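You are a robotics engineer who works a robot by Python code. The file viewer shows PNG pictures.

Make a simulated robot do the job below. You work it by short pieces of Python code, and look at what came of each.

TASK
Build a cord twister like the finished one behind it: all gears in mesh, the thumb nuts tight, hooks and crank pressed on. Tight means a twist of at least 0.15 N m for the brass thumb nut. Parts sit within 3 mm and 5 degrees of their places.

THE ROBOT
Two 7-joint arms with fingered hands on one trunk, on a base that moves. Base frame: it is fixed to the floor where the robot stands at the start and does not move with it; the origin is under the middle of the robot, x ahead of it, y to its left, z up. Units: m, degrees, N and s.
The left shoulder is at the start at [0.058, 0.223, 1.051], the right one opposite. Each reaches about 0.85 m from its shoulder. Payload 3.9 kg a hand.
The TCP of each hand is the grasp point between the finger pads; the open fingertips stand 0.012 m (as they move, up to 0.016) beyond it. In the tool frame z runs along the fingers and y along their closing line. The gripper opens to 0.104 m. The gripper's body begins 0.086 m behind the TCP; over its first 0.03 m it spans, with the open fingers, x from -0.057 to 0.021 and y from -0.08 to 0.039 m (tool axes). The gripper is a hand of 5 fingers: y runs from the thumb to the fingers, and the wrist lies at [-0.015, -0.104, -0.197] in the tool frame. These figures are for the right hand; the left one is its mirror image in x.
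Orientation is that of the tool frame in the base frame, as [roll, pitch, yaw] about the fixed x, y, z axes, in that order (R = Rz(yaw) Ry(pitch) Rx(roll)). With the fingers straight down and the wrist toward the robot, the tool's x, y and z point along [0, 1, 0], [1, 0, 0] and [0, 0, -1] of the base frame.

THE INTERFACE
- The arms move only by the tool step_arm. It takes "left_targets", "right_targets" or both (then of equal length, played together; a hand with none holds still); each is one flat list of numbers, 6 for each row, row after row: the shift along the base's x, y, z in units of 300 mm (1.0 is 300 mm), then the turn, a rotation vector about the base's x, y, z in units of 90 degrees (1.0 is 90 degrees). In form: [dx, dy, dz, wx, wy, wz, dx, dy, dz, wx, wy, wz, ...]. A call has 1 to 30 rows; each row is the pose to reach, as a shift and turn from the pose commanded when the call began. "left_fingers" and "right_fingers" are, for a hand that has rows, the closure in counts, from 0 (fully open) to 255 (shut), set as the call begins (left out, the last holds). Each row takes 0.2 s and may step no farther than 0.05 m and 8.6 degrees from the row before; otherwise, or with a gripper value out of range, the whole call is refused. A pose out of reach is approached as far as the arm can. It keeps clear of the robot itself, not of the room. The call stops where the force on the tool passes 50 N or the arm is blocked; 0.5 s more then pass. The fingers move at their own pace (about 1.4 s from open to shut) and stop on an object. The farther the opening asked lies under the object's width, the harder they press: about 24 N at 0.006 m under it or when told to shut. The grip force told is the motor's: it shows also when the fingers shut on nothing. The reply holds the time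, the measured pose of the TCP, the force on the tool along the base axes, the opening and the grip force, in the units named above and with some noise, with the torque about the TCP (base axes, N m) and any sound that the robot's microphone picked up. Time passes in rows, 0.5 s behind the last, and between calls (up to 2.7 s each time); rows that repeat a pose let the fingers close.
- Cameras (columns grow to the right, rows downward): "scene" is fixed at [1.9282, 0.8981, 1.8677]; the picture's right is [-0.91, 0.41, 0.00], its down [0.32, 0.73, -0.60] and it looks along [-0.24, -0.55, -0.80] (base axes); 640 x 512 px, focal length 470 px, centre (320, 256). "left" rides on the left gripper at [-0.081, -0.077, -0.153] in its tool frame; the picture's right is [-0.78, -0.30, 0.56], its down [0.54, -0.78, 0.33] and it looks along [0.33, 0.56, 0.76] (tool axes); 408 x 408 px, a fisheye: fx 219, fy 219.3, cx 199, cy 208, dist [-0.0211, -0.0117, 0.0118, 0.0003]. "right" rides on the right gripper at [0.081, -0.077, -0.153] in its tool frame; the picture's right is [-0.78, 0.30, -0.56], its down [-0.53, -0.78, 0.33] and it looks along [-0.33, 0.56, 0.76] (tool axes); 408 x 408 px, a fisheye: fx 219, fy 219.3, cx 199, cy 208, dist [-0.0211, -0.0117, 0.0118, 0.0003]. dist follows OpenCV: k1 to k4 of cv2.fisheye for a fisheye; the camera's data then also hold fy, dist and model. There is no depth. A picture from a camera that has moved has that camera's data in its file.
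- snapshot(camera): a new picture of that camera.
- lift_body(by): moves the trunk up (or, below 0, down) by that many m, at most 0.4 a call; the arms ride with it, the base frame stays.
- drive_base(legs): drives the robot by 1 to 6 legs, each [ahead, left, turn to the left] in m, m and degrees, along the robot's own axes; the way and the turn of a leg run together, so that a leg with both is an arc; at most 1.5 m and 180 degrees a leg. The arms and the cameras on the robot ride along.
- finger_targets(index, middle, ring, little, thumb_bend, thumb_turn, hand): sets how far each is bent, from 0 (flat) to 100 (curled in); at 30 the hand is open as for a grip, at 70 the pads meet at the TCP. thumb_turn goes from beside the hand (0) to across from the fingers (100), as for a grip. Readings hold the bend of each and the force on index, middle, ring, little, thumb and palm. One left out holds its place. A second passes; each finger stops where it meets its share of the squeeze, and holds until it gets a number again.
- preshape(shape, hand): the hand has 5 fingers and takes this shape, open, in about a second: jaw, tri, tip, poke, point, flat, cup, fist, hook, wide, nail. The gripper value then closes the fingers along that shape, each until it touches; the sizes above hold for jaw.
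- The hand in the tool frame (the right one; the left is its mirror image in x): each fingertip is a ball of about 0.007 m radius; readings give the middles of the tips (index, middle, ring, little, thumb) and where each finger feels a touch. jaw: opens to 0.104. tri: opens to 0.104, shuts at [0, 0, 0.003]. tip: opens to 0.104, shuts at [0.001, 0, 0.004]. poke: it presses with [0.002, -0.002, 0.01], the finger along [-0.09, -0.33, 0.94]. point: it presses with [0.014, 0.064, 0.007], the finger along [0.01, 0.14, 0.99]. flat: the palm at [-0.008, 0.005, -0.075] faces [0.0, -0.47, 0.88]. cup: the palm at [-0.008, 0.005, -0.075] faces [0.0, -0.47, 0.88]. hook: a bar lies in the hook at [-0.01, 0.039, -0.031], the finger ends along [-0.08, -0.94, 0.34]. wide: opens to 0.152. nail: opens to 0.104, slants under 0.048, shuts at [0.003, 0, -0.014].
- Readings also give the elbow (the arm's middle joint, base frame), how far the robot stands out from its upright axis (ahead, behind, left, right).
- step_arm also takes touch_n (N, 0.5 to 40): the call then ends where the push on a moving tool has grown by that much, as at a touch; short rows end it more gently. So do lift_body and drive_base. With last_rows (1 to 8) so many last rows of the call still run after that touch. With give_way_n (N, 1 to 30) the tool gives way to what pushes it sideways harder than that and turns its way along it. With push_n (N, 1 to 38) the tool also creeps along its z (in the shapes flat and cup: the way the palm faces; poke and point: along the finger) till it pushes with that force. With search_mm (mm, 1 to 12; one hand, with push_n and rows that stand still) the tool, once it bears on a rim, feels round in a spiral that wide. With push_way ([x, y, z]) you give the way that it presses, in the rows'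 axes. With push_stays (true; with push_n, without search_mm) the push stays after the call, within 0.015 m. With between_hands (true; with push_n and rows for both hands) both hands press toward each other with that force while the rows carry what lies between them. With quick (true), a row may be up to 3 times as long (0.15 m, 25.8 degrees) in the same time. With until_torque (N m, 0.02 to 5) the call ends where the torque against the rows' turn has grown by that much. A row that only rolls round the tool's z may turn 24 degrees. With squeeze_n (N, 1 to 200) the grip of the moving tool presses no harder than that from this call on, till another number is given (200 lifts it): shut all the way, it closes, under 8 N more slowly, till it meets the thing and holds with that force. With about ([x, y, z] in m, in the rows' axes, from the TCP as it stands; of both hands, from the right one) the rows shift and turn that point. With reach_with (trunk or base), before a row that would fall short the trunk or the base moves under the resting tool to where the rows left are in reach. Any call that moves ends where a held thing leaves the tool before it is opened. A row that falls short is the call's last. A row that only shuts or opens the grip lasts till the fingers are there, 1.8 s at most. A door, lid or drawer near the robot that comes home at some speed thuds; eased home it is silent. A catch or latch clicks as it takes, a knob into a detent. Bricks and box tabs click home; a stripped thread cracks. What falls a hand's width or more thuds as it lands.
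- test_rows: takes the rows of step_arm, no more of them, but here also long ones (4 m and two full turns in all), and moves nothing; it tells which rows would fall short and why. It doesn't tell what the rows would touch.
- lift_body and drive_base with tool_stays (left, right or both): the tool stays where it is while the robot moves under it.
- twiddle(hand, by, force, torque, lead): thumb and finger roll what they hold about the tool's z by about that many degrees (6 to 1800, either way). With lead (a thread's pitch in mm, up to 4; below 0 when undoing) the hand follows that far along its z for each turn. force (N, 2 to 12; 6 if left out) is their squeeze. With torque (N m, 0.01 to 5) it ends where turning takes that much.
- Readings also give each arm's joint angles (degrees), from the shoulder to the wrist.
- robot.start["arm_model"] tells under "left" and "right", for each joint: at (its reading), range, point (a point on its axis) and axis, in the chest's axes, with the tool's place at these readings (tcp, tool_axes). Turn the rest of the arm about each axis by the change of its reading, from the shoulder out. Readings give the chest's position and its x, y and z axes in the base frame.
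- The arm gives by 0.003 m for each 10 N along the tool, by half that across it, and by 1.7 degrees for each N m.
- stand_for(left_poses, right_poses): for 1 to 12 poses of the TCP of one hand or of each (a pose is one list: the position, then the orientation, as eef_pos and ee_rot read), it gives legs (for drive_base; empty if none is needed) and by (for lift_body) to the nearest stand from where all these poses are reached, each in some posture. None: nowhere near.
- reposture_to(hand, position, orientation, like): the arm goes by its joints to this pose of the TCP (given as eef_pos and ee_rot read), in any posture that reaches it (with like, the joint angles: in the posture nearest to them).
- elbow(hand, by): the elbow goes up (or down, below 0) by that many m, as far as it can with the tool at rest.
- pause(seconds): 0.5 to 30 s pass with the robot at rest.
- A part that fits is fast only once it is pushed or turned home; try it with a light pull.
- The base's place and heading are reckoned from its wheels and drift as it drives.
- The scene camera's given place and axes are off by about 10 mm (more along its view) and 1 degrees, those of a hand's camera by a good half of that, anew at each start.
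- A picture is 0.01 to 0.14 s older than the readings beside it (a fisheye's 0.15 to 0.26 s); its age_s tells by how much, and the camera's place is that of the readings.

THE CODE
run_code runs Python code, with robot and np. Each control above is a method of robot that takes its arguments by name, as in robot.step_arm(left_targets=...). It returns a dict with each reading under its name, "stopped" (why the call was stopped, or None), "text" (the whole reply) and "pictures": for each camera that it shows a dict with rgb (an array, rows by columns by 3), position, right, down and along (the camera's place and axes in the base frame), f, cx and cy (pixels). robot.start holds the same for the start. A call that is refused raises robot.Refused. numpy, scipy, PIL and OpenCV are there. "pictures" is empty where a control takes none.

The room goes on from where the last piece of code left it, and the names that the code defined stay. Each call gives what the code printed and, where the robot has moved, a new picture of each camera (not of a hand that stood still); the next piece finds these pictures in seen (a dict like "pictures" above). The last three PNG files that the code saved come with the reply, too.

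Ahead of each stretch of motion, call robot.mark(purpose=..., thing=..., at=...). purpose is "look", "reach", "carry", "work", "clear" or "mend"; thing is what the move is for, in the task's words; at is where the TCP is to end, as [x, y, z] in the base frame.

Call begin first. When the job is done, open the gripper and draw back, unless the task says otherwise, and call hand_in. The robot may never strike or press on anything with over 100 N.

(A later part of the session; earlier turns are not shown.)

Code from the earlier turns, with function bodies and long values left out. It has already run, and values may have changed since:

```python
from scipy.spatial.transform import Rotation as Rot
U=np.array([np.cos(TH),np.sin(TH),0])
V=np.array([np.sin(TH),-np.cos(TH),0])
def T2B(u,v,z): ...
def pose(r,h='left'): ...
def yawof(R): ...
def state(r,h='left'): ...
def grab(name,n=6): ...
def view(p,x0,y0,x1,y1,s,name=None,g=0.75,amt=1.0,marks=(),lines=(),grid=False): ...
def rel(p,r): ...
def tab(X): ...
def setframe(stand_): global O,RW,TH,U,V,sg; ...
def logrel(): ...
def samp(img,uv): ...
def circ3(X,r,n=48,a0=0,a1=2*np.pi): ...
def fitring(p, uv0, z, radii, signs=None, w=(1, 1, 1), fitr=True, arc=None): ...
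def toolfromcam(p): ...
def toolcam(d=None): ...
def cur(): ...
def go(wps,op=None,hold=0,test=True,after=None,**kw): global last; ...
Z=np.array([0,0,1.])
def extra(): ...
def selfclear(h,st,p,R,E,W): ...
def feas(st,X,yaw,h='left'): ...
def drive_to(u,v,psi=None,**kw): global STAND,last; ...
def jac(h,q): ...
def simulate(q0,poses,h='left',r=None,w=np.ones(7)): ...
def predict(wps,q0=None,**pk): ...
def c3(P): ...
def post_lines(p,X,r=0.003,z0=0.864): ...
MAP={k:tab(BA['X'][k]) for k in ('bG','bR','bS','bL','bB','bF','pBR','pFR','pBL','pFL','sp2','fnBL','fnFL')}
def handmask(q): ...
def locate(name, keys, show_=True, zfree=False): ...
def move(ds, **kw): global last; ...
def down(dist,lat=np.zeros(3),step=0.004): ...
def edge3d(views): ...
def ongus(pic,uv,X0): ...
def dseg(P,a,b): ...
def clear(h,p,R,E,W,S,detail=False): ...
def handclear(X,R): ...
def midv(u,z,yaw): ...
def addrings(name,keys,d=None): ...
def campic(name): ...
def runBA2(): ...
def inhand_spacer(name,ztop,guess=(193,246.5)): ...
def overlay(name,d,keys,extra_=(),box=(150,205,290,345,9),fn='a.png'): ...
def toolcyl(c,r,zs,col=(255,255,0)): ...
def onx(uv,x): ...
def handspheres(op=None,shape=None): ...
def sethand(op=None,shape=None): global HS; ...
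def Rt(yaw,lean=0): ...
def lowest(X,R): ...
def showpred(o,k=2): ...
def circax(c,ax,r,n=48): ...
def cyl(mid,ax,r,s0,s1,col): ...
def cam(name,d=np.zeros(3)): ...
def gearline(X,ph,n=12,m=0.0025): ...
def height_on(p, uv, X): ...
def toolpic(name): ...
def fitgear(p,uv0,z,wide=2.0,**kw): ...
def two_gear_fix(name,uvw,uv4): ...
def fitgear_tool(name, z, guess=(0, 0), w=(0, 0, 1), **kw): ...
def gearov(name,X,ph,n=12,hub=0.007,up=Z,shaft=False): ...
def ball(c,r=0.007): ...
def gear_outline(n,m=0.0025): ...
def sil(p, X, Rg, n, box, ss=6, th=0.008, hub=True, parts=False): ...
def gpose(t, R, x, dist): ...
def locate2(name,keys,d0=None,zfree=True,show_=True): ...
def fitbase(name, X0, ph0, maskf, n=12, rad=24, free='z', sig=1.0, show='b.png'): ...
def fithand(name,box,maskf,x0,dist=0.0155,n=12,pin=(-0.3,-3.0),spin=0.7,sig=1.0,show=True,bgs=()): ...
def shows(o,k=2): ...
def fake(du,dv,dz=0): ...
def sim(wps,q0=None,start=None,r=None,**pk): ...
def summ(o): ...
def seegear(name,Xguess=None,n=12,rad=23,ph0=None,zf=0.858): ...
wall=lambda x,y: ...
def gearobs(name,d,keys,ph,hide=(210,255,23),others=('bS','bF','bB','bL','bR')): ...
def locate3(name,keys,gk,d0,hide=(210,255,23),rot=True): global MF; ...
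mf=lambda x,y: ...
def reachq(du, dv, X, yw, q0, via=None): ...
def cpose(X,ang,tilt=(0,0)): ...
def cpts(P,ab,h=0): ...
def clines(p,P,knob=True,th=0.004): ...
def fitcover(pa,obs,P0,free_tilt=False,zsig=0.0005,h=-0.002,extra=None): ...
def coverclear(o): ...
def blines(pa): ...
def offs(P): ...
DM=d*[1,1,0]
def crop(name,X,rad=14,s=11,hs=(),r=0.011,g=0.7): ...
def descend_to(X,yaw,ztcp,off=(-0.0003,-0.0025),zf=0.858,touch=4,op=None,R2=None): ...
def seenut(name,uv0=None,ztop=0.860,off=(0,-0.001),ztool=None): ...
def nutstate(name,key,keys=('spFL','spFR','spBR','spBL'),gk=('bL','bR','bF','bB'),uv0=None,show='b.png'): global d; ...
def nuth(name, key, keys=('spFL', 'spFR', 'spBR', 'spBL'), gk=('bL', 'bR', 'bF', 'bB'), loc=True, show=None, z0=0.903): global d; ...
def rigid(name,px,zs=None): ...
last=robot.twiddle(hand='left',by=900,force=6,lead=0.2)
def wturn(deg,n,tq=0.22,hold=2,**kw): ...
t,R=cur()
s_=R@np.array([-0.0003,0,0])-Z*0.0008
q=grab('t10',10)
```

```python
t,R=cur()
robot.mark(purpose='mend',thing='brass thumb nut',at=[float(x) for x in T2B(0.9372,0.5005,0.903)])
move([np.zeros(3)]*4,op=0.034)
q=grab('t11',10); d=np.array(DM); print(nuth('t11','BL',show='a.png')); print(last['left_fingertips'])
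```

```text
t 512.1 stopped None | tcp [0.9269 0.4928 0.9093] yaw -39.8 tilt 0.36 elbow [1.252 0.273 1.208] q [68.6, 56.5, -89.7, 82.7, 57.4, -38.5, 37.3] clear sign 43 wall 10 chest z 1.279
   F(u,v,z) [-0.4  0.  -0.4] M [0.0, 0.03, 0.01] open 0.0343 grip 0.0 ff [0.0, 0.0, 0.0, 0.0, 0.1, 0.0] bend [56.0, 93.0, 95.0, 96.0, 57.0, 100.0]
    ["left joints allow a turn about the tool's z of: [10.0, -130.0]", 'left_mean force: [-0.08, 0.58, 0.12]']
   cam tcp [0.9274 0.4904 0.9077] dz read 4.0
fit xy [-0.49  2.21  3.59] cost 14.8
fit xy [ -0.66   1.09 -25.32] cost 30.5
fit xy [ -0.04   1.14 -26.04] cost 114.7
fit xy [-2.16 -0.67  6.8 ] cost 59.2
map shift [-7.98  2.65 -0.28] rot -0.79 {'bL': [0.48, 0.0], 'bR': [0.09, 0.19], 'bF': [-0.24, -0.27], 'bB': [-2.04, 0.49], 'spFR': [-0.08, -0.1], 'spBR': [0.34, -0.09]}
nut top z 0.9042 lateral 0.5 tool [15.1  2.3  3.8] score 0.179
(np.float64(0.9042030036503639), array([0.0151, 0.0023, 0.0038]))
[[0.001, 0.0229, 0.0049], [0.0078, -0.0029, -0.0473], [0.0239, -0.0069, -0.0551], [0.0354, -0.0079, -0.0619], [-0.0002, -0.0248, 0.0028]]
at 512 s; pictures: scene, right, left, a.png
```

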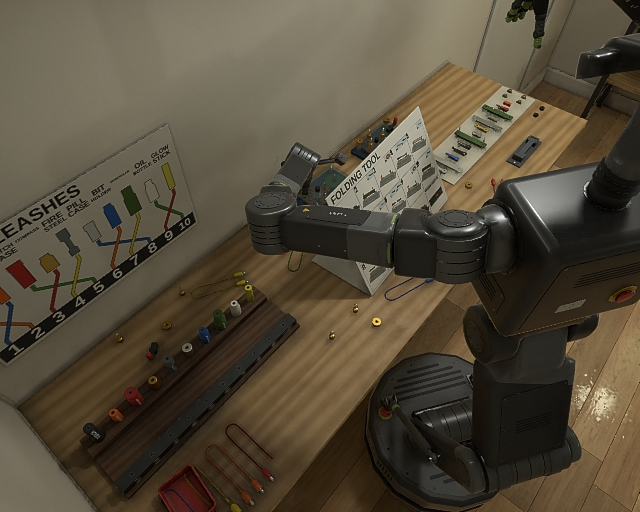

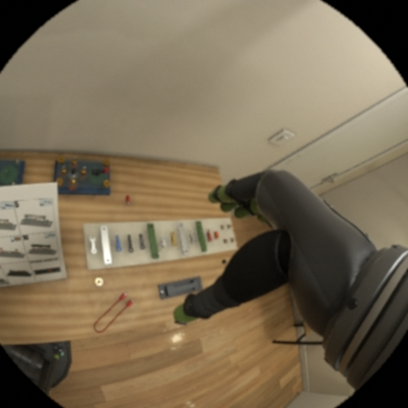

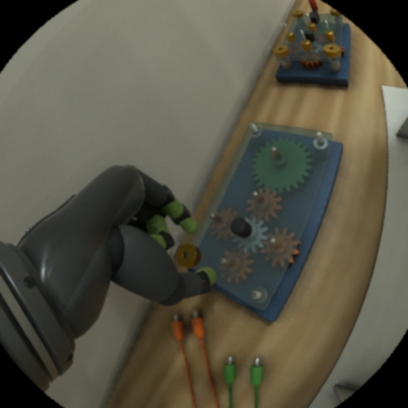

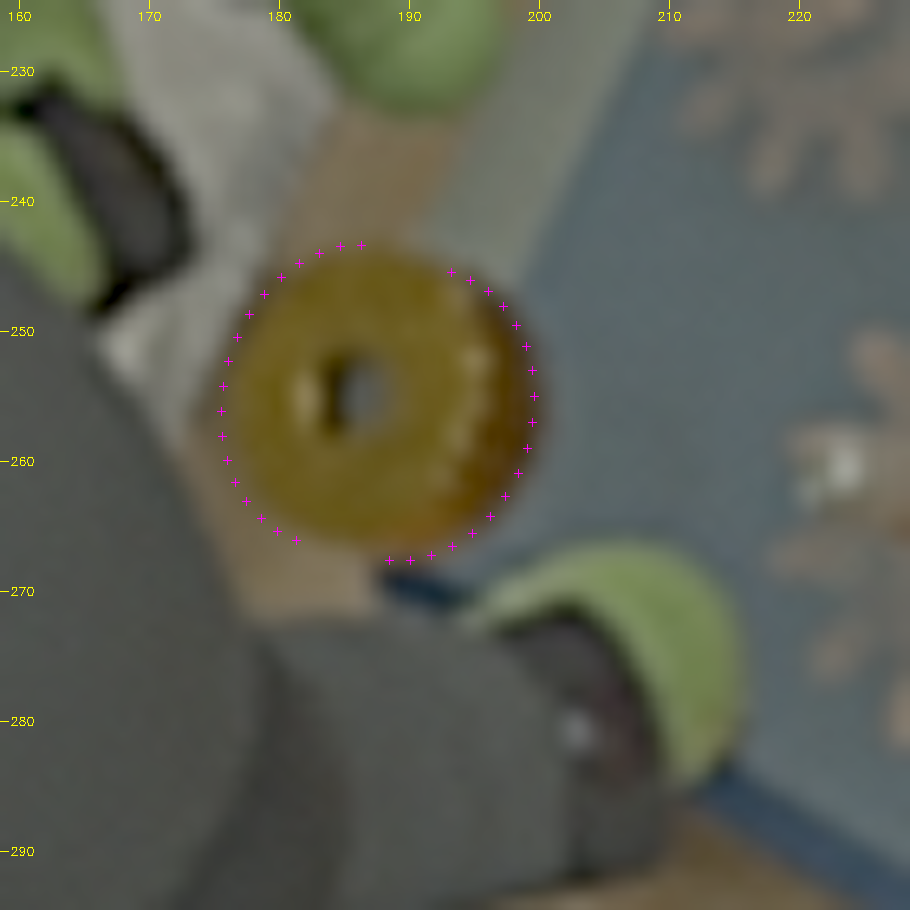

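```python
t,R=cur()
X=MF([*MAP['pBL'][:2],0.9015]); R2=Rt(-15)
tg=X+Z*0.0009; dl=tg-t; print(dl@U*1e3,dl@V*1e3,dl[2]*1e3)
w=Rot.from_matrix(R2@R.T).as_rotvec()*180/np.pi; w[:2]=0
lat=dl*[1,1,0]
robot.mark(purpose='mend',thing='brass thumb nut',at=[float(x) for x in tg])
move([np.r_[lat*a+Z*(dl[2]+0.001)*b,w*a] for a,b in ((0.3,0),(0.65,0.1),(1,0.4),(1,0.8),(1,1),(1,1))],op=0.030)
q=grab('t12',10); d=np.array(DM); print(nuth('t12','BL',show='a.png')); print(last['left_fingertips'])
```

```text
9.652638868296666 11.523507351498692 -5.62136478176678
Traceback (most recent call last):
  File "code205", line 7, in <module>
    move([np.r_[lat*a+Z*(dl[2]+0.001)*b,w*a] for a,b in ((0.3,0),(0.65,0.1),(1,0.4),(1,0.8),(1,1),(1,1))],op=0.030)
    ~~~~^^^^^^^^^^^^^^^^^^^^^^^^^^^^^^^^^^^^^^^^^^^^^^^^^^^^^^^^^^^^^^^^^^^^^^^^^^^^^^^^^^^^^^^^^^^^^^^^^^^^^^^^^^^
  File "code41", line 11, in move
    last=robot.step_arm(left_targets=[float(x) for x in rows],**kw); state(last); t,R=cur(); print('   cam tcp',B2T(t),'dz read %.1f'%((last['left_eef_pos'][2]-z0)*1e3)); return last
Refused: row 2 steps farther than a row can; nothing moved
at 512 s; pictures: scene
```

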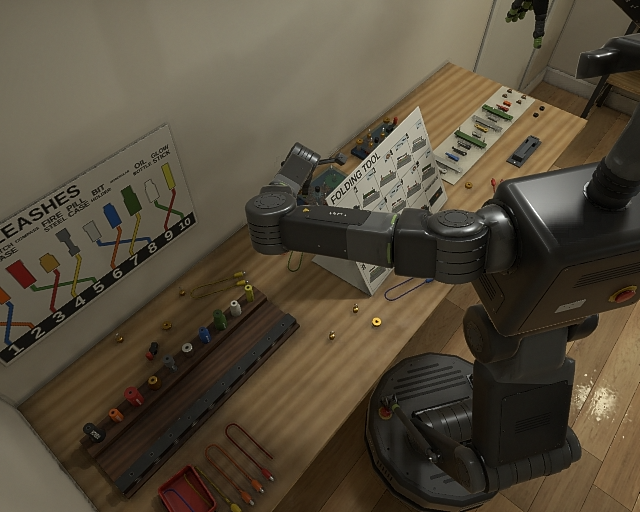

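```python
move([np.r_[lat*a+Z*(dl[2]+0.001)*b,w*a] for a,b in ((0.2,0),(0.5,0.1),(0.8,0.3),(1,0.7),(1,1),(1,1))],op=0.030)
q=grab('t12',10); d=np.array(DM); print(nuth('t12','BL',show='a.png')); print(last['left_fingertips'])
```

```text
t 514.2 stopped None | tcp [0.9456 0.5136 0.8994] yaw -15.2 tilt 0.32 elbow [1.24  0.271 1.19 ] q [65.1, 53.6, -85.6, 81.3, 42.0, -51.8, 66.8] clear sign 29 wall -1 chest z 1.279
   F(u,v,z) [-0.3  0.6  1.4] M [0.03, -0.01, -0.04] open 0.0303 grip 0.0 ff [0.0, 0.2, 0.0, 0.0, 1.3, 0.0] bend [58.0, 93.0, 95.0, 96.0, 58.0, 100.0]
    ["left joints allow a turn about the tool's z of: [30.0, -100.0]", 'left_touch: [-, -, -, -, [-0.0035, -0.022, 0.0073]]']
   cam tcp [0.9462 0.5128 0.897 ] dz read -9.9
fit xy [-1.95  2.63  3.56] cost 12.7
fit xy [ -1.16   0.9  -25.45] cost 70.6
fit xy [ -1.     1.9  -26.82] cost 53.6
fit xy [-2.    1.19  2.14] cost 75.0
map shift [-6.5   2.59 -1.87] rot -1.11 {'bL': [0.22, 0.49], 'bR': [-0.09, -0.12], 'bF': [-0.09, 0.04], 'bB': [0.01, -0.14]}
nut top z 0.9016 lateral -0.4 tool [-10.7  -7.7  -2.7] score 0.172
(np.float64(0.9016029925579335), array([-0.0107, -0.0077, -0.0027]))
[[-0.0002, 0.0221, 0.0035], [0.0079, -0.0031, -0.0468], [0.0239, -0.0069, -0.0551], [0.0354, -0.0079, -0.0619], [0.0, -0.0231, 0.0026]]
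at 514 s; pictures: scene, left, a.png
```

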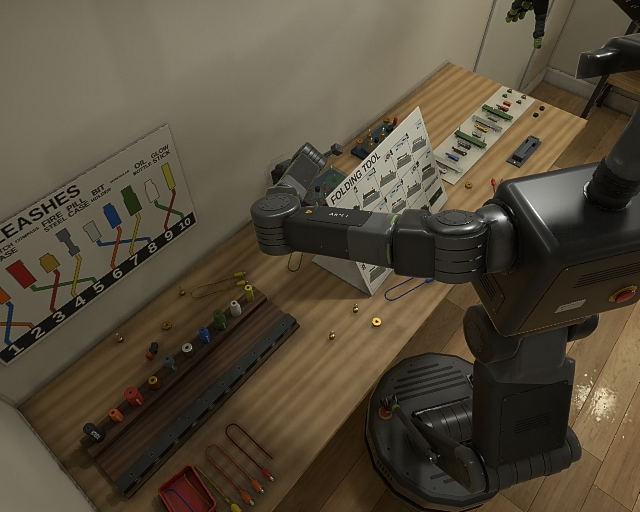

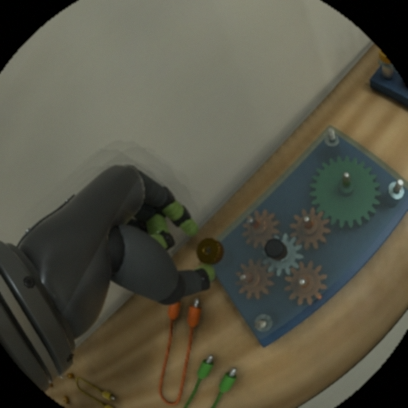

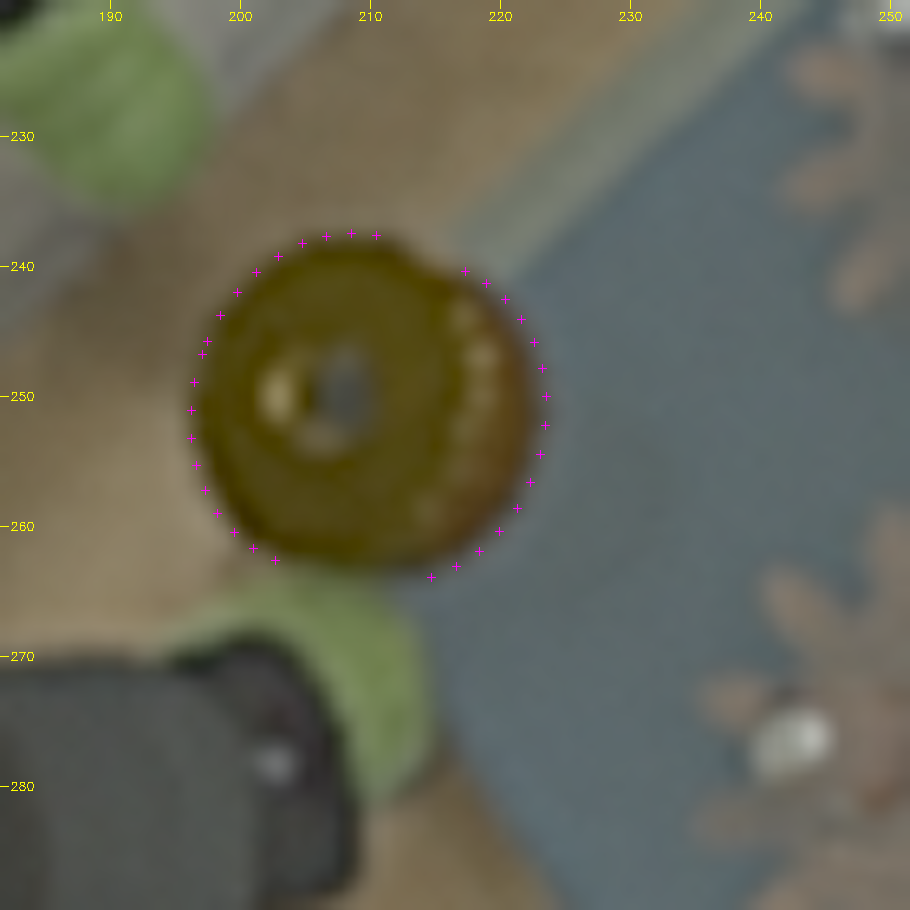

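```python
t,R=cur()
lat=R@np.array([-0.0107,-0.0077,0]); lat[2]=0
move([lat*0.05+Z*0.003,lat*0.3+Z*0.0048,lat*0.7+Z*0.0048,lat+Z*0.0042,lat+Z*0.0042,lat+Z*0.0042])
q=grab('t13',10); d=np.array(DM); print(nuth('t13','BL',show='a.png')); print(last['left_fingertips'])
```

```text
t 515.8 stopped None | tcp [0.9417 0.5032 0.9012] yaw -15.3 tilt 0.10 elbow [1.239 0.275 1.194] q [65.0, 53.6, -85.3, 83.6, 40.9, -53.9, 68.3] clear sign 26 wall 10 chest z 1.279
   F(u,v,z) [3.8 1.2 0.9] M [0.01, -0.07, -0.13] open 0.031 grip 0.1 ff [0.0, 0.1, 0.0, 0.0, 4.6, 0.0] bend [58.0, 93.0, 95.0, 96.0, 57.0, 100.0]
    ["left joints allow a turn about the tool's z of: [30.0, -100.0]", 'left_mean force: [4.42, 0.12, 0.52]', 'left_touch: [-, -, -, -, [-0.0004, -0.0257, 0.012]]']
   cam tcp [0.9415 0.5026 0.9007] dz read 1.8
fit xy [1.14 3.2  3.38] cost 31.4
fit xy [  0.48   1.59 -25.78] cost 40.1
fit xy [  1.41   1.99 -27.64] cost 68.6
fit xy [0.24 2.47 1.81] cost 106.4
map shift [-6.58  2.51 -0.48] rot -1.20 {'bL': [0.21, 0.21], 'bR': [-0.01, -0.05], 'bF': [0.01, 0.04], 'bB': [0.0, -0.18], 'spFR': [-0.09, 0.37], 'spBR': [-0.11, -1.05]}
nut top z 0.9025 lateral -0.6 tool [-3.7  1.  -1.3] score 0.183
(np.float64(0.9024866047744602), array([-0.0037,  0.001 , -0.0013]))
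[[-0.0002, 0.0221, 0.0035], [0.0079, -0.0031, -0.0468], [0.0239, -0.0069, -0.0551], [0.0354, -0.0079, -0.0619], [0.0025, -0.0232, 0.002]]
at 516 s; pictures: scene, left, a.png
```

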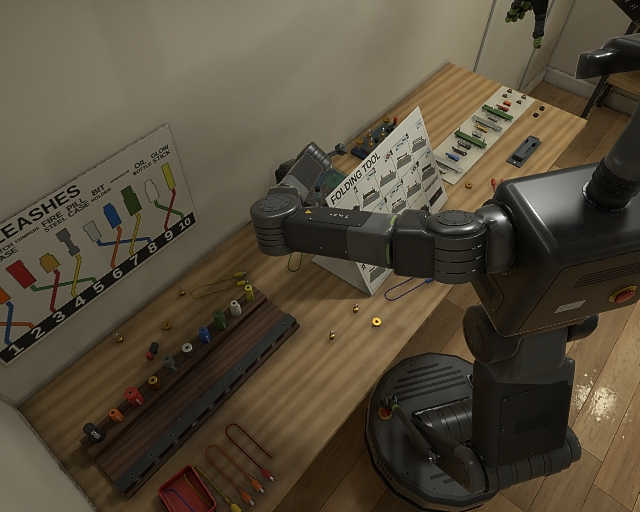

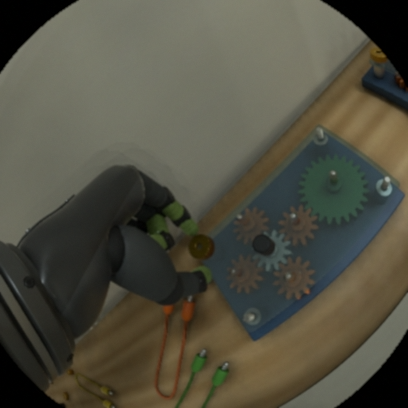

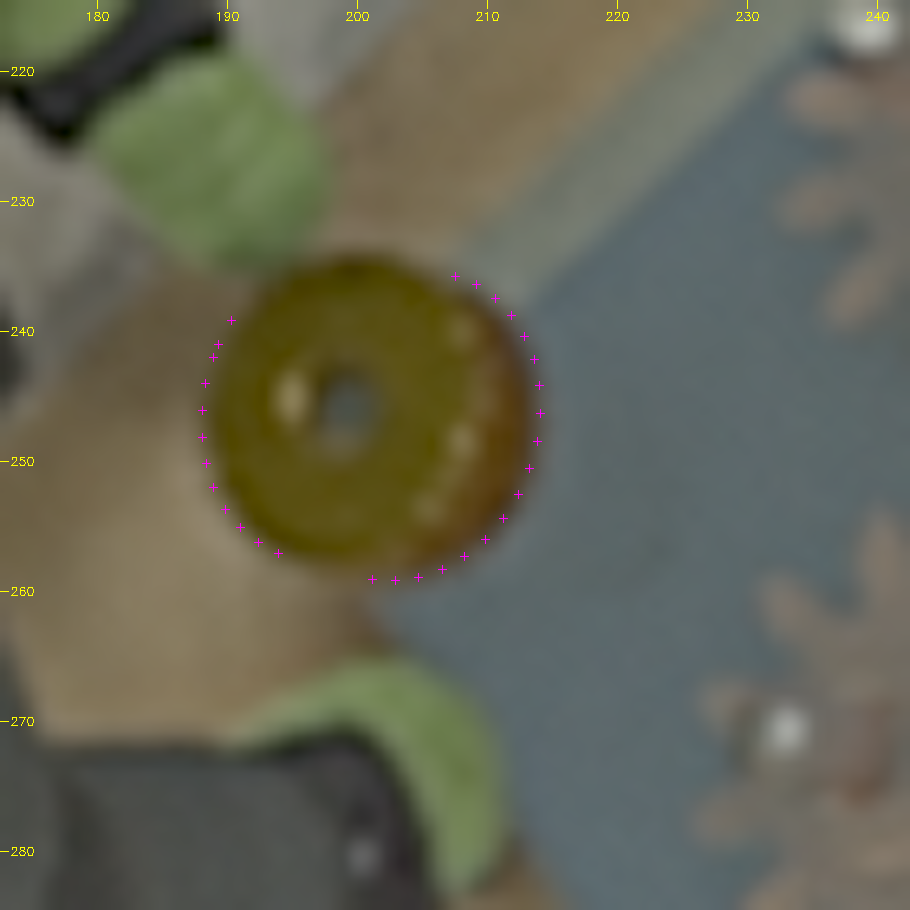

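```python
move([Z*0.002,Z*0.003,Z*0.003,Z*0.003])
q=grab('t14',10); d=np.array(DM); print(nuth('t14','BL',show='a.png')); print(last['left_fingertips'])
```

```text
t 517.7 stopped None | tcp [0.9391 0.5031 0.9041] yaw -15.4 tilt 0.30 elbow [1.24  0.274 1.197] q [66.7, 54.0, -87.3, 84.1, 41.6, -53.4, 69.1] clear sign 27 wall 9 chest z 1.2794
   F(u,v,z) [-0.3  0.1  0.4] M [-0.01, -0.04, 0.03] open 0.0302 grip 0.1 ff [0.0, 0.1, 0.0, 0.1, 0.0, 0.0] bend [58.0, 93.0, 95.0, 96.0, 58.0, 100.0]
    ["left joints allow a turn about the tool's z of: [30.0, -100.0]", 'left_mean force: [2.69, 0.37, -0.88]']
   cam tcp [0.9412 0.5023 0.9036] dz read 2.9
fit xy [1.14 3.21 3.33] cost 25.7
fit xy [  0.57   1.71 -25.73] cost 42.2
fit xy [  1.33   1.73 -26.92] cost 69.0
fit xy [0.62 2.75 1.81] cost 104.6
map shift [-5.99  2.59 -0.16] rot -0.91 {'bL': [0.07, 0.57], 'bR': [-0.01, -0.08], 'bF': [-0.19, 0.02], 'bB': [0.15, -0.1], 'spFR': [-0.04, -0.04]}
nut top z 0.9023 lateral -0.9 tool [-2.8  1.   1.4] score 0.168
(np.float64(0.9023267854190563), array([-0.0028,  0.001 ,  0.0014]))
[[-0.0002, 0.0221, 0.0035], [0.0079, -0.0031, -0.0468], [0.0239, -0.0069, -0.0551], [0.0354, -0.0079, -0.0619], [0.0001, -0.0231, 0.0027]]
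at 518 s; pictures: scene, left, a.png
```

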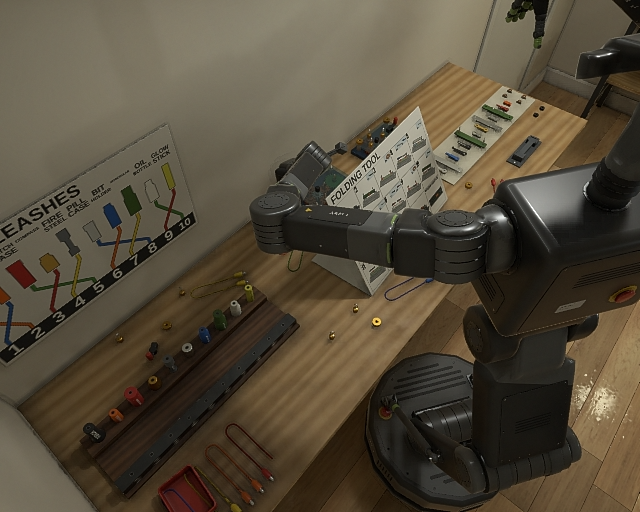

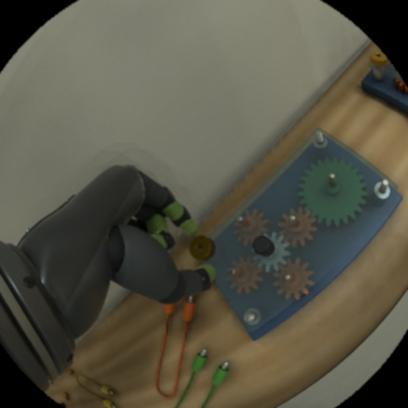

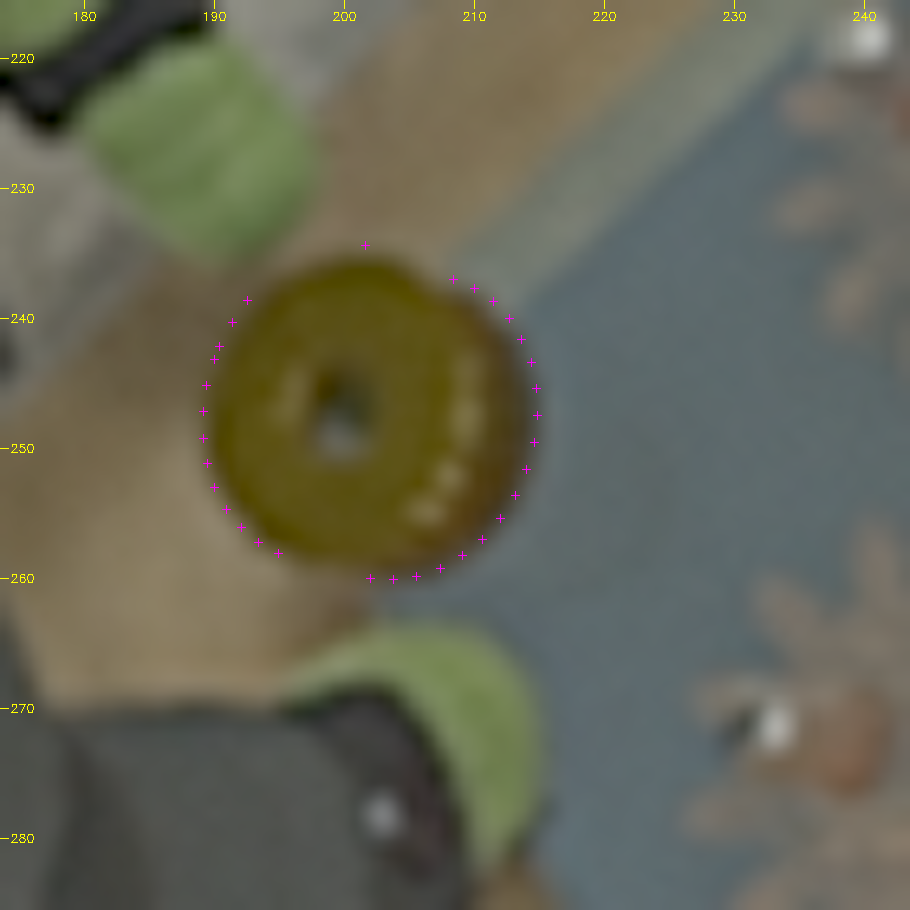

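```python
t,R=cur()
lat=R@np.array([-0.0015,0.0012,0]); lat[2]=-0.0005
move([lat,lat,lat])
q=grab('t15',10); d=np.array(DM); print(nuth('t15','BL',show='a.png')); print(last['left_fingertips'])
```

```text
t 519.1 stopped None | tcp [0.9365 0.503  0.9059] yaw -15.4 tilt 0.20 elbow [1.237 0.278 1.198] q [66.8, 53.5, -87.2, 83.8, 41.5, -53.7, 69.2] clear sign 28 wall 10 chest z 1.2794
   F(u,v,z) [0.2 0.4 0.2] M [0.01, -0.01, 0.01] open 0.03 grip 0.1 ff [0.1, 0.0, 0.0, 0.0, 0.0, 0.0] bend [58.0, 93.0, 95.0, 96.0, 58.0, 100.0]
    ["left joints allow a turn about the tool's z of: [30.0, -100.0]", 'left_mean force: [-0.01, -0.11, 0.06]']
   cam tcp [0.9363 0.5016 0.9037] dz read 1.8
fit xy [-0.1   2.84  3.45] cost 20.3
fit xy [ -0.17   1.36 -25.64] cost 38.4
fit xy [  0.43   1.86 -27.29] cost 54.8
fit xy [-0.54  1.77  2.48] cost 102.1
map shift [-8.86  0.84 -0.3 ] rot -0.91 {'bL': [0.31, 0.61], 'bR': [0.11, 0.06], 'bF': [0.21, 0.17], 'bB': [-0.01, -0.07], 'spFL': [-1.95, -1.35], 'spFR': [-0.13, 0.07], 'spBR': [-0.14, -0.89]}
nut top z 0.9023 lateral -0.7 tool [-1.  -0.7  1.8] score 0.170
(np.float64(0.9022583738006433), array([-0.001 , -0.0007,  0.0018]))
[[-0.0002, 0.0221, 0.0035], [0.0079, -0.0031, -0.0468], [0.0239, -0.0069, -0.0551], [0.0354, -0.0079, -0.0619], [0.0001, -0.0231, 0.0027]]
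at 519 s; pictures: scene, left, a.png
```

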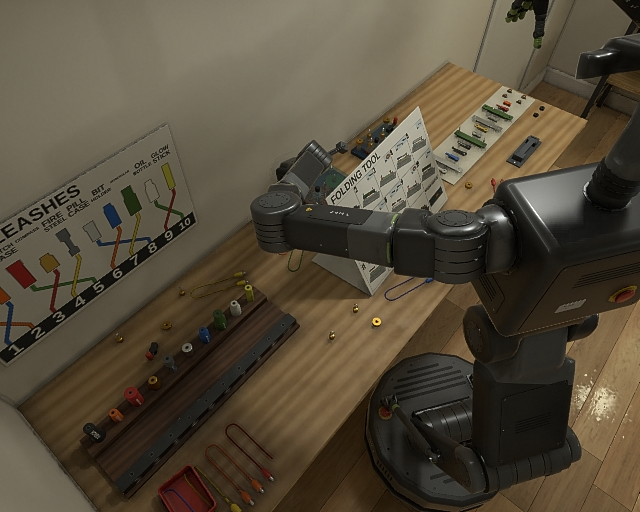

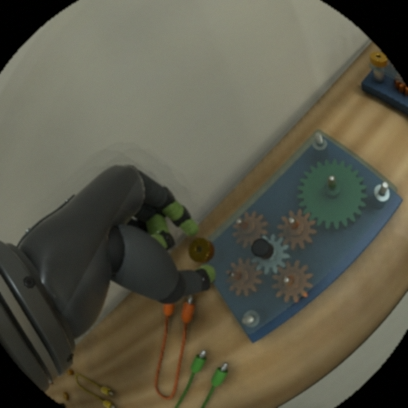

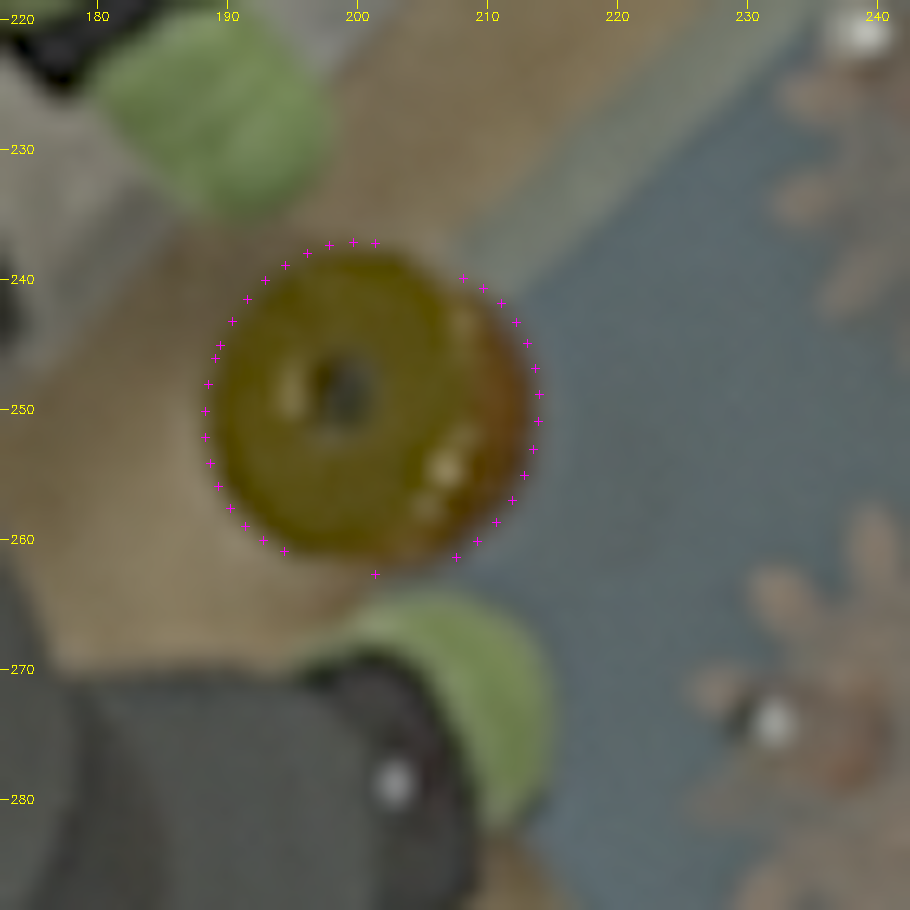

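```python
t,R=cur()
lat=R@np.array([-0.0005,0.0,0]); lat[2]=-0.0016
robot.mark(purpose='work',thing='brass thumb nut',at=[float(x) for x in t+lat])
move([lat,lat])
last=robot.twiddle(hand='left',by=60,force=10,torque=0.2); state(last); print(last['left_fingertips'])
```

```text
t 519.8 stopped None | tcp [0.9353 0.5038 0.9031] yaw -15.4 tilt 0.20 elbow [1.237 0.278 1.199] q [66.6, 53.2, -87.2, 83.5, 41.4, -53.5, 69.2] clear sign 28 wall 9 chest z 1.2794
   F(u,v,z) [-0.3  0.8  0. ] M [0.02, -0.01, 0.0] open 0.0299 grip 0.1 ff [0.0, 0.0, 0.1, 0.0, 0.5, 0.1] bend [58.0, 93.0, 95.0, 96.0, 58.0, 100.0]
    ["left joints allow a turn about the tool's z of: [30.0, -100.0]", 'left_touch: [-, -, -, -, [-0.0038, -0.0271, 0.0116]]']
   cam tcp [0.9361 0.5019 0.9024] dz read -2.8
t 573.3 stopped it turns too hard, or the strokes slip, at about 0.04 N m | tcp [0.9233 0.5015 0.9101] yaw 5.9 tilt 0.95 elbow [1.206 0.279 1.175] q [63.2, 46.5, -79.2, 81.7, 35.1, -72.1, 86.8] clear sign 10 wall 12 chest z 1.2789
   F(u,v,z) [-0.1 -0.4  0.1] M [-0.01, 0.0, 0.03] open 0.0392 grip 0.0 ff [0.0, 0.0, 0.0, 0.1, 0.0, 0.0] bend [55.0, 93.0, 95.0, 96.0, 56.0, 100.0]
    ['fingers rolled: 52.0', 'strokes: 3', 'stopped: it turns too hard, or the strokes slip, at about 0.04 N m']
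[[0.0, 0.0254, 0.0038], [0.0088, -0.0037, -0.047], [0.0239, -0.0069, -0.0551], [0.0354, -0.0079, -0.0619], [0.0, -0.0272, 0.0026]]
at 573 s; pictures: scene, left
```

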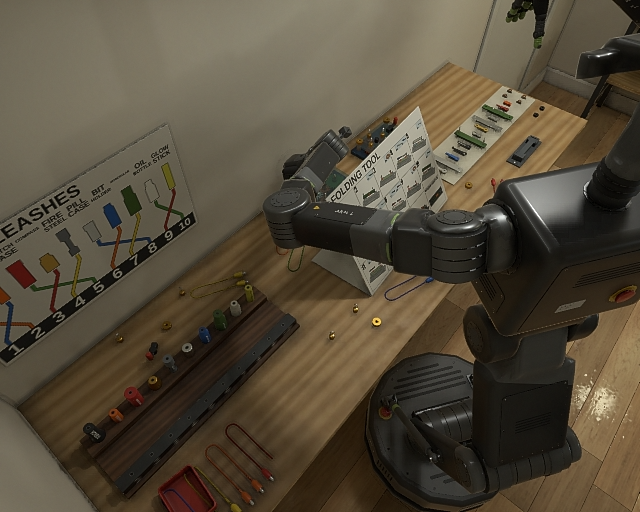

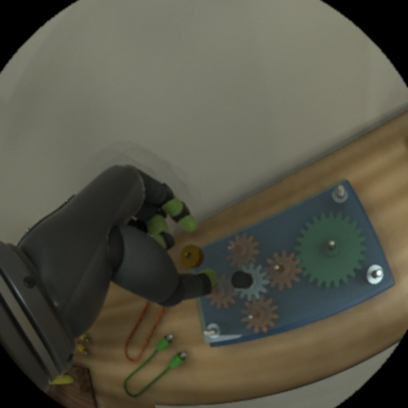

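```python
robot.mark(purpose='mend',thing='brass thumb nut',at=[float(x) for x in T2B(0.9368,0.502,0.903)])
move([np.r_[0,0,0.0005,0,0,-4],np.r_[0,0,0.0005,0,0,-8],np.r_[0,0,0.0005,0,0,-8],np.r_[0,0,0.0005,0,0,-8]],op=0.034)
q=grab('t16',10); d=np.array(DM); print(nuth('t16','BL',show='a.png')); print(last['left_fingertips'])
view(q,120,150,290,320,6,'b.png',g=0.6,amt=1.2)
```

```text
t 574.6 stopped None | tcp [0.9234 0.5008 0.9112] yaw -2.0 tilt 0.81 elbow [1.217 0.274 1.179] q [63.0, 48.7, -79.3, 83.0, 36.3, -66.6, 80.0] clear sign 12 wall 13 chest z 1.2789
   F(u,v,z) [ 0.   0.4 -0.1] M [-0.01, -0.03, -0.03] open 0.0338 grip 0.0 ff [0.0, 0.0, 0.0, 0.0, 0.0, 0.0] bend [56.0, 93.0, 95.0, 96.0, 56.0, 100.0]
    ["left joints allow a turn about the tool's z of: [110.0, -90.0]", 'left_mean force: [-0.42, -0.02, 0.31]']
   cam tcp [0.9237 0.5008 0.91  ] dz read 1.1
fit xy [0.86 3.81 4.27] cost 132.3
fit xy [ -0.26   1.99 -25.7 ] cost 31.9
fit xy [  0.88   2.17 -26.6 ] cost 46.7
fit xy [-0.69  2.91  2.14] cost 63.6
map shift [-6.61  2.55 -1.43] rot -1.32 {'bL': [0.59, 0.13], 'bR': [-0.17, 0.06], 'bF': [-0.1, -0.36], 'bB': [-0.11, 0.02], 'spFR': [0.19, -0.02]}
nut top z 0.9027 lateral -0.0 tool [14.5  1.2  8.5] score 0.145
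(np.float64(0.902728059382338), array([0.0145, 0.0012, 0.0085]))
[[0.0002, 0.0256, 0.0041], [0.0088, -0.0037, -0.047], [0.0239, -0.0069, -0.0551], [0.0362, -0.008, -0.0621], [-0.0008, -0.0248, 0.0033]]
at 575 s; pictures: scene, left, a.png, b.png
```

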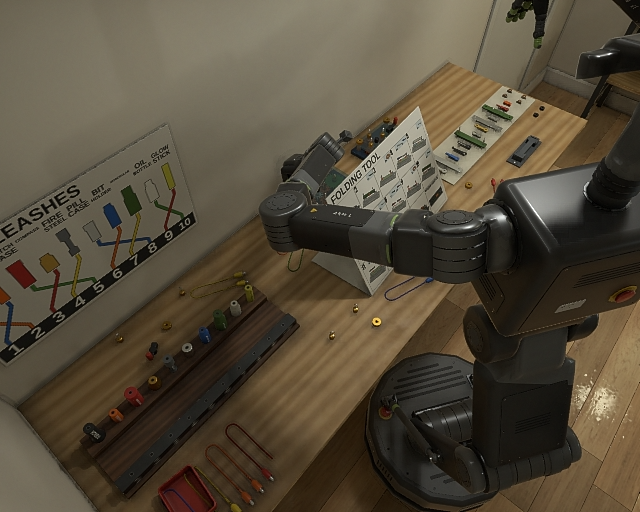

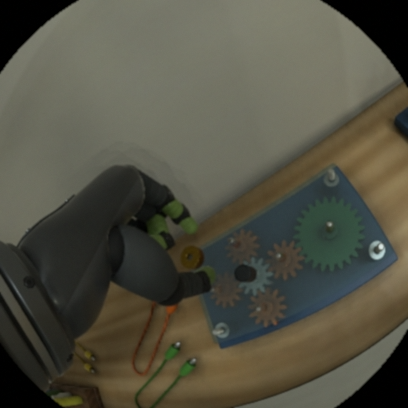

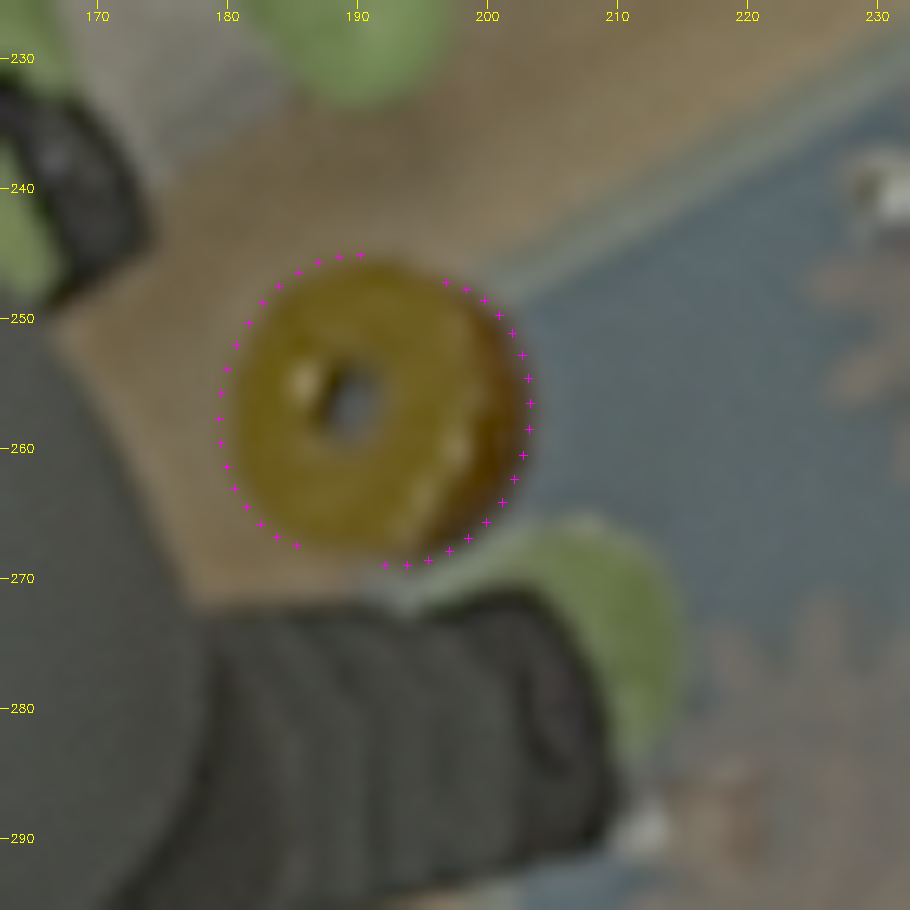

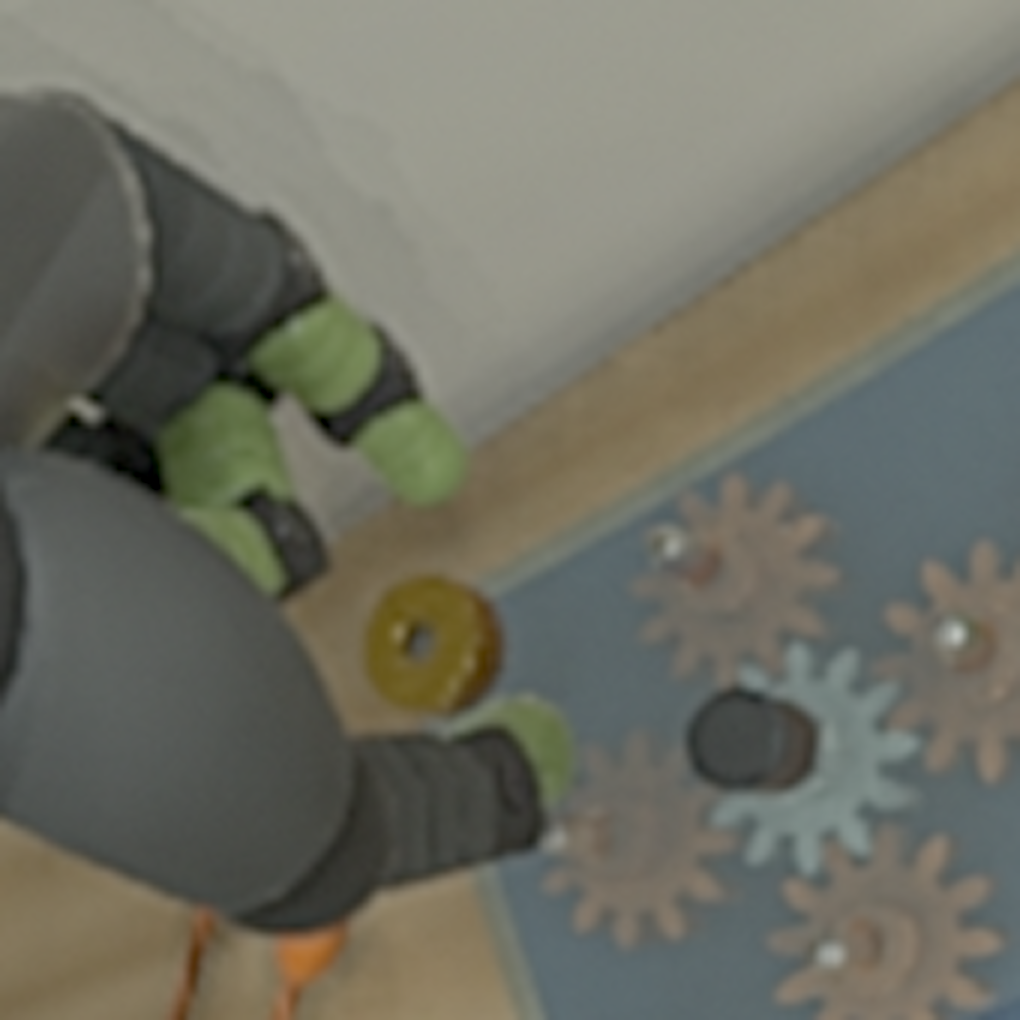

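```python
t,R=cur(); R2=Rt(-8)
X=t+R@np.array([0.0145,0.0012,0.0092]); tg=X-R2@np.array([-0.0005,-0.001,0.0012]); dl=tg-t; lat=dl*[1,1,0]
w=Rot.from_matrix(R2@R.T).as_rotvec()*180/np.pi; print(dl*1e3,w)
move([np.r_[lat*a+Z*dl[2]*b,w*a] for a,b in ((0.4,0),(0.8,0.15),(1,0.5),(1,0.9),(1,1),(1,1))],op=0.030)
q=grab('t17',10); d=np.array(DM); print(nuth('t17','BL',show='a.png')); print(last['left_fingertips'])
```

```text
[14.7164  2.5024 -8.2059] [ 0.2256 -0.7869 -6.1493]
t 575.9 stopped None | tcp [0.9378 0.5036 0.9033] yaw -8.6 tilt 0.20 elbow [1.232 0.271 1.179] q [61.9, 51.6, -79.7, 83.3, 37.9, -60.5, 72.9] clear sign 18 wall 11 chest z 1.2789
   F(u,v,z) [-0.   0.4  0.7] M [0.0, 0.0, -0.01] open 0.03 grip 0.1 ff [0.2, 0.0, 0.0, 0.0, 0.0, 0.1] bend [58.0, 93.0, 95.0, 96.0, 58.0, 100.0]
    ["left joints allow a turn about the tool's z of: [40.0, -100.0]"]
   cam tcp [0.9388 0.5035 0.9024] dz read -7.9
fit xy [-0.62  3.06  3.56] cost 13.8
fit xy [ -0.65   1.49 -25.61] cost 43.1
fit xy [ -0.08   2.12 -27.14] cost 48.2
fit xy [-1.13  2.11  1.33] cost 87.1
map shift [-6.15  2.77  0.21] rot -1.17 {'bL': [0.12, 0.28], 'bR': [-0.04, -0.05], 'bF': [-0.09, 0.04], 'bB': [0.05, -0.15], 'spFR': [-0.04, -0.02]}
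nut top z 0.9019 lateral -0.8 tool [-0.9 -0.3  0.3] score 0.170
(np.float64(0.9019209639038236), array([-0.0009, -0.0003,  0.0003]))
[[-0.0006, 0.022, 0.0037], [0.0079, -0.0035, -0.0464], [0.0239, -0.0069, -0.0551], [0.0362, -0.008, -0.0621], [0.0, -0.0239, 0.003]]
at 576 s; pictures: scene, left, a.png
```

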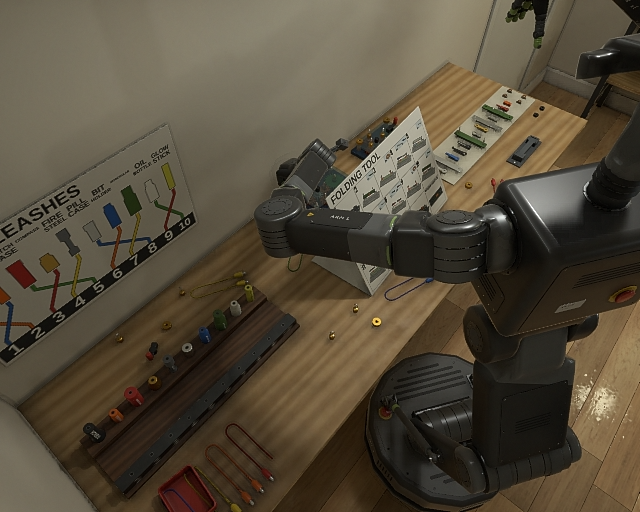

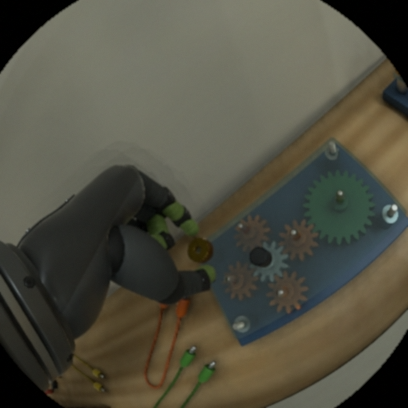

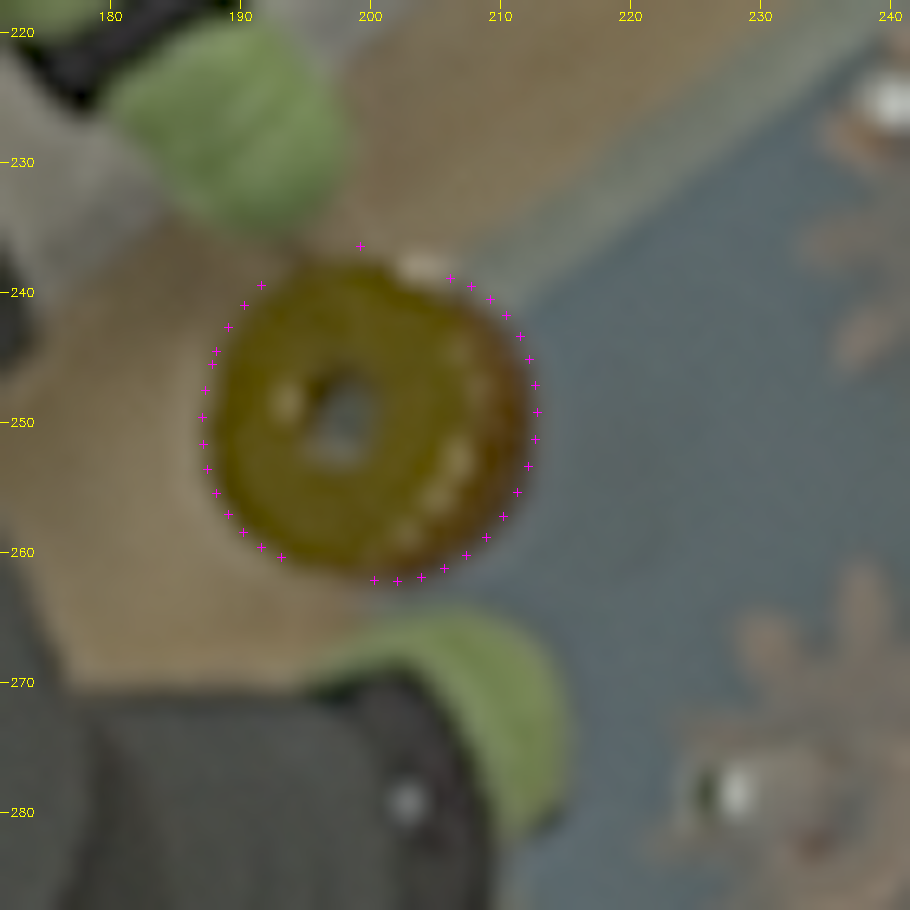

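```python
import io,contextlib,re
def quiet(f,*a,**k):
    with contextlib.redirect_stdout(io.StringIO()): return f(*a,**k)
def brief(tag=''):
    p,R=pose(last); F=np.array(last.get('left_mean force',last['left_wrist_force']),float); tp=np.array(last['left_fingertips'])*1e3
    tch=[l for l in last['text'].split('\n') if l.startswith('left_touch')]
    print(tag,'t',last['t'],last['stopped'],'yaw %.1f'%yawof(R),'Mz',last['left_moment'],'Ftool',np.round(R.T@F,1),'ff',[last['left_finger forces'][i] for i in (0,1,4)],'idx',tp[0],'th',tp[4],tch[0][11:] if tch else '')
    return last['left_moment'][2],R.T@F,tp
t,R=cur(); robot.mark(purpose='work',thing='brass thumb nut',at=[float(x) for x in t])
quiet(move,[np.zeros(3)]*4,left_fingers=255,squeeze_n=20); brief('grip')
for i in range(6):
    quiet(move,[np.r_[0,0,0,0,0,-a] for a in (2.5,5,5)]); mz,F,tp=brief(i)
    if mz>=0.21 or abs(F[0])>4 or abs(tp[0,0]+tp[4,0])>7: break
q=grab('t18',10); view(q,165,215,245,295,11,'a.png',g=0.6,amt=1.5,grid=True)
```

```text
grip t 577.7 None yaw -8.4 Mz [-0.03, 0.0, 0.03] Ftool [ 1.5  0.8 -0.1] ff [17.1, 0.0, 17.0] idx [-2.3 12.4  3.7] th [  2.6 -14.9   1.8]  [[-0.0027, 0.0091, 0.0044], -, -, -, [-0.0004, -0.0113, 0.0015]]
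0 t 578.5 None yaw -13.1 Mz [-0.03, -0.02, 0.0] Ftool [ 5.5  1.2 -0.6] ff [17.3, 0.0, 17.2] idx [-2.3 12.4  3.7] th [ -0.6 -14.8   1.5]  [[-0.002, 0.0088, 0.0038], -, -, -, [-0.0025, -0.0117, 0.002]]
at 579 s; pictures: scene, left, a.png
```

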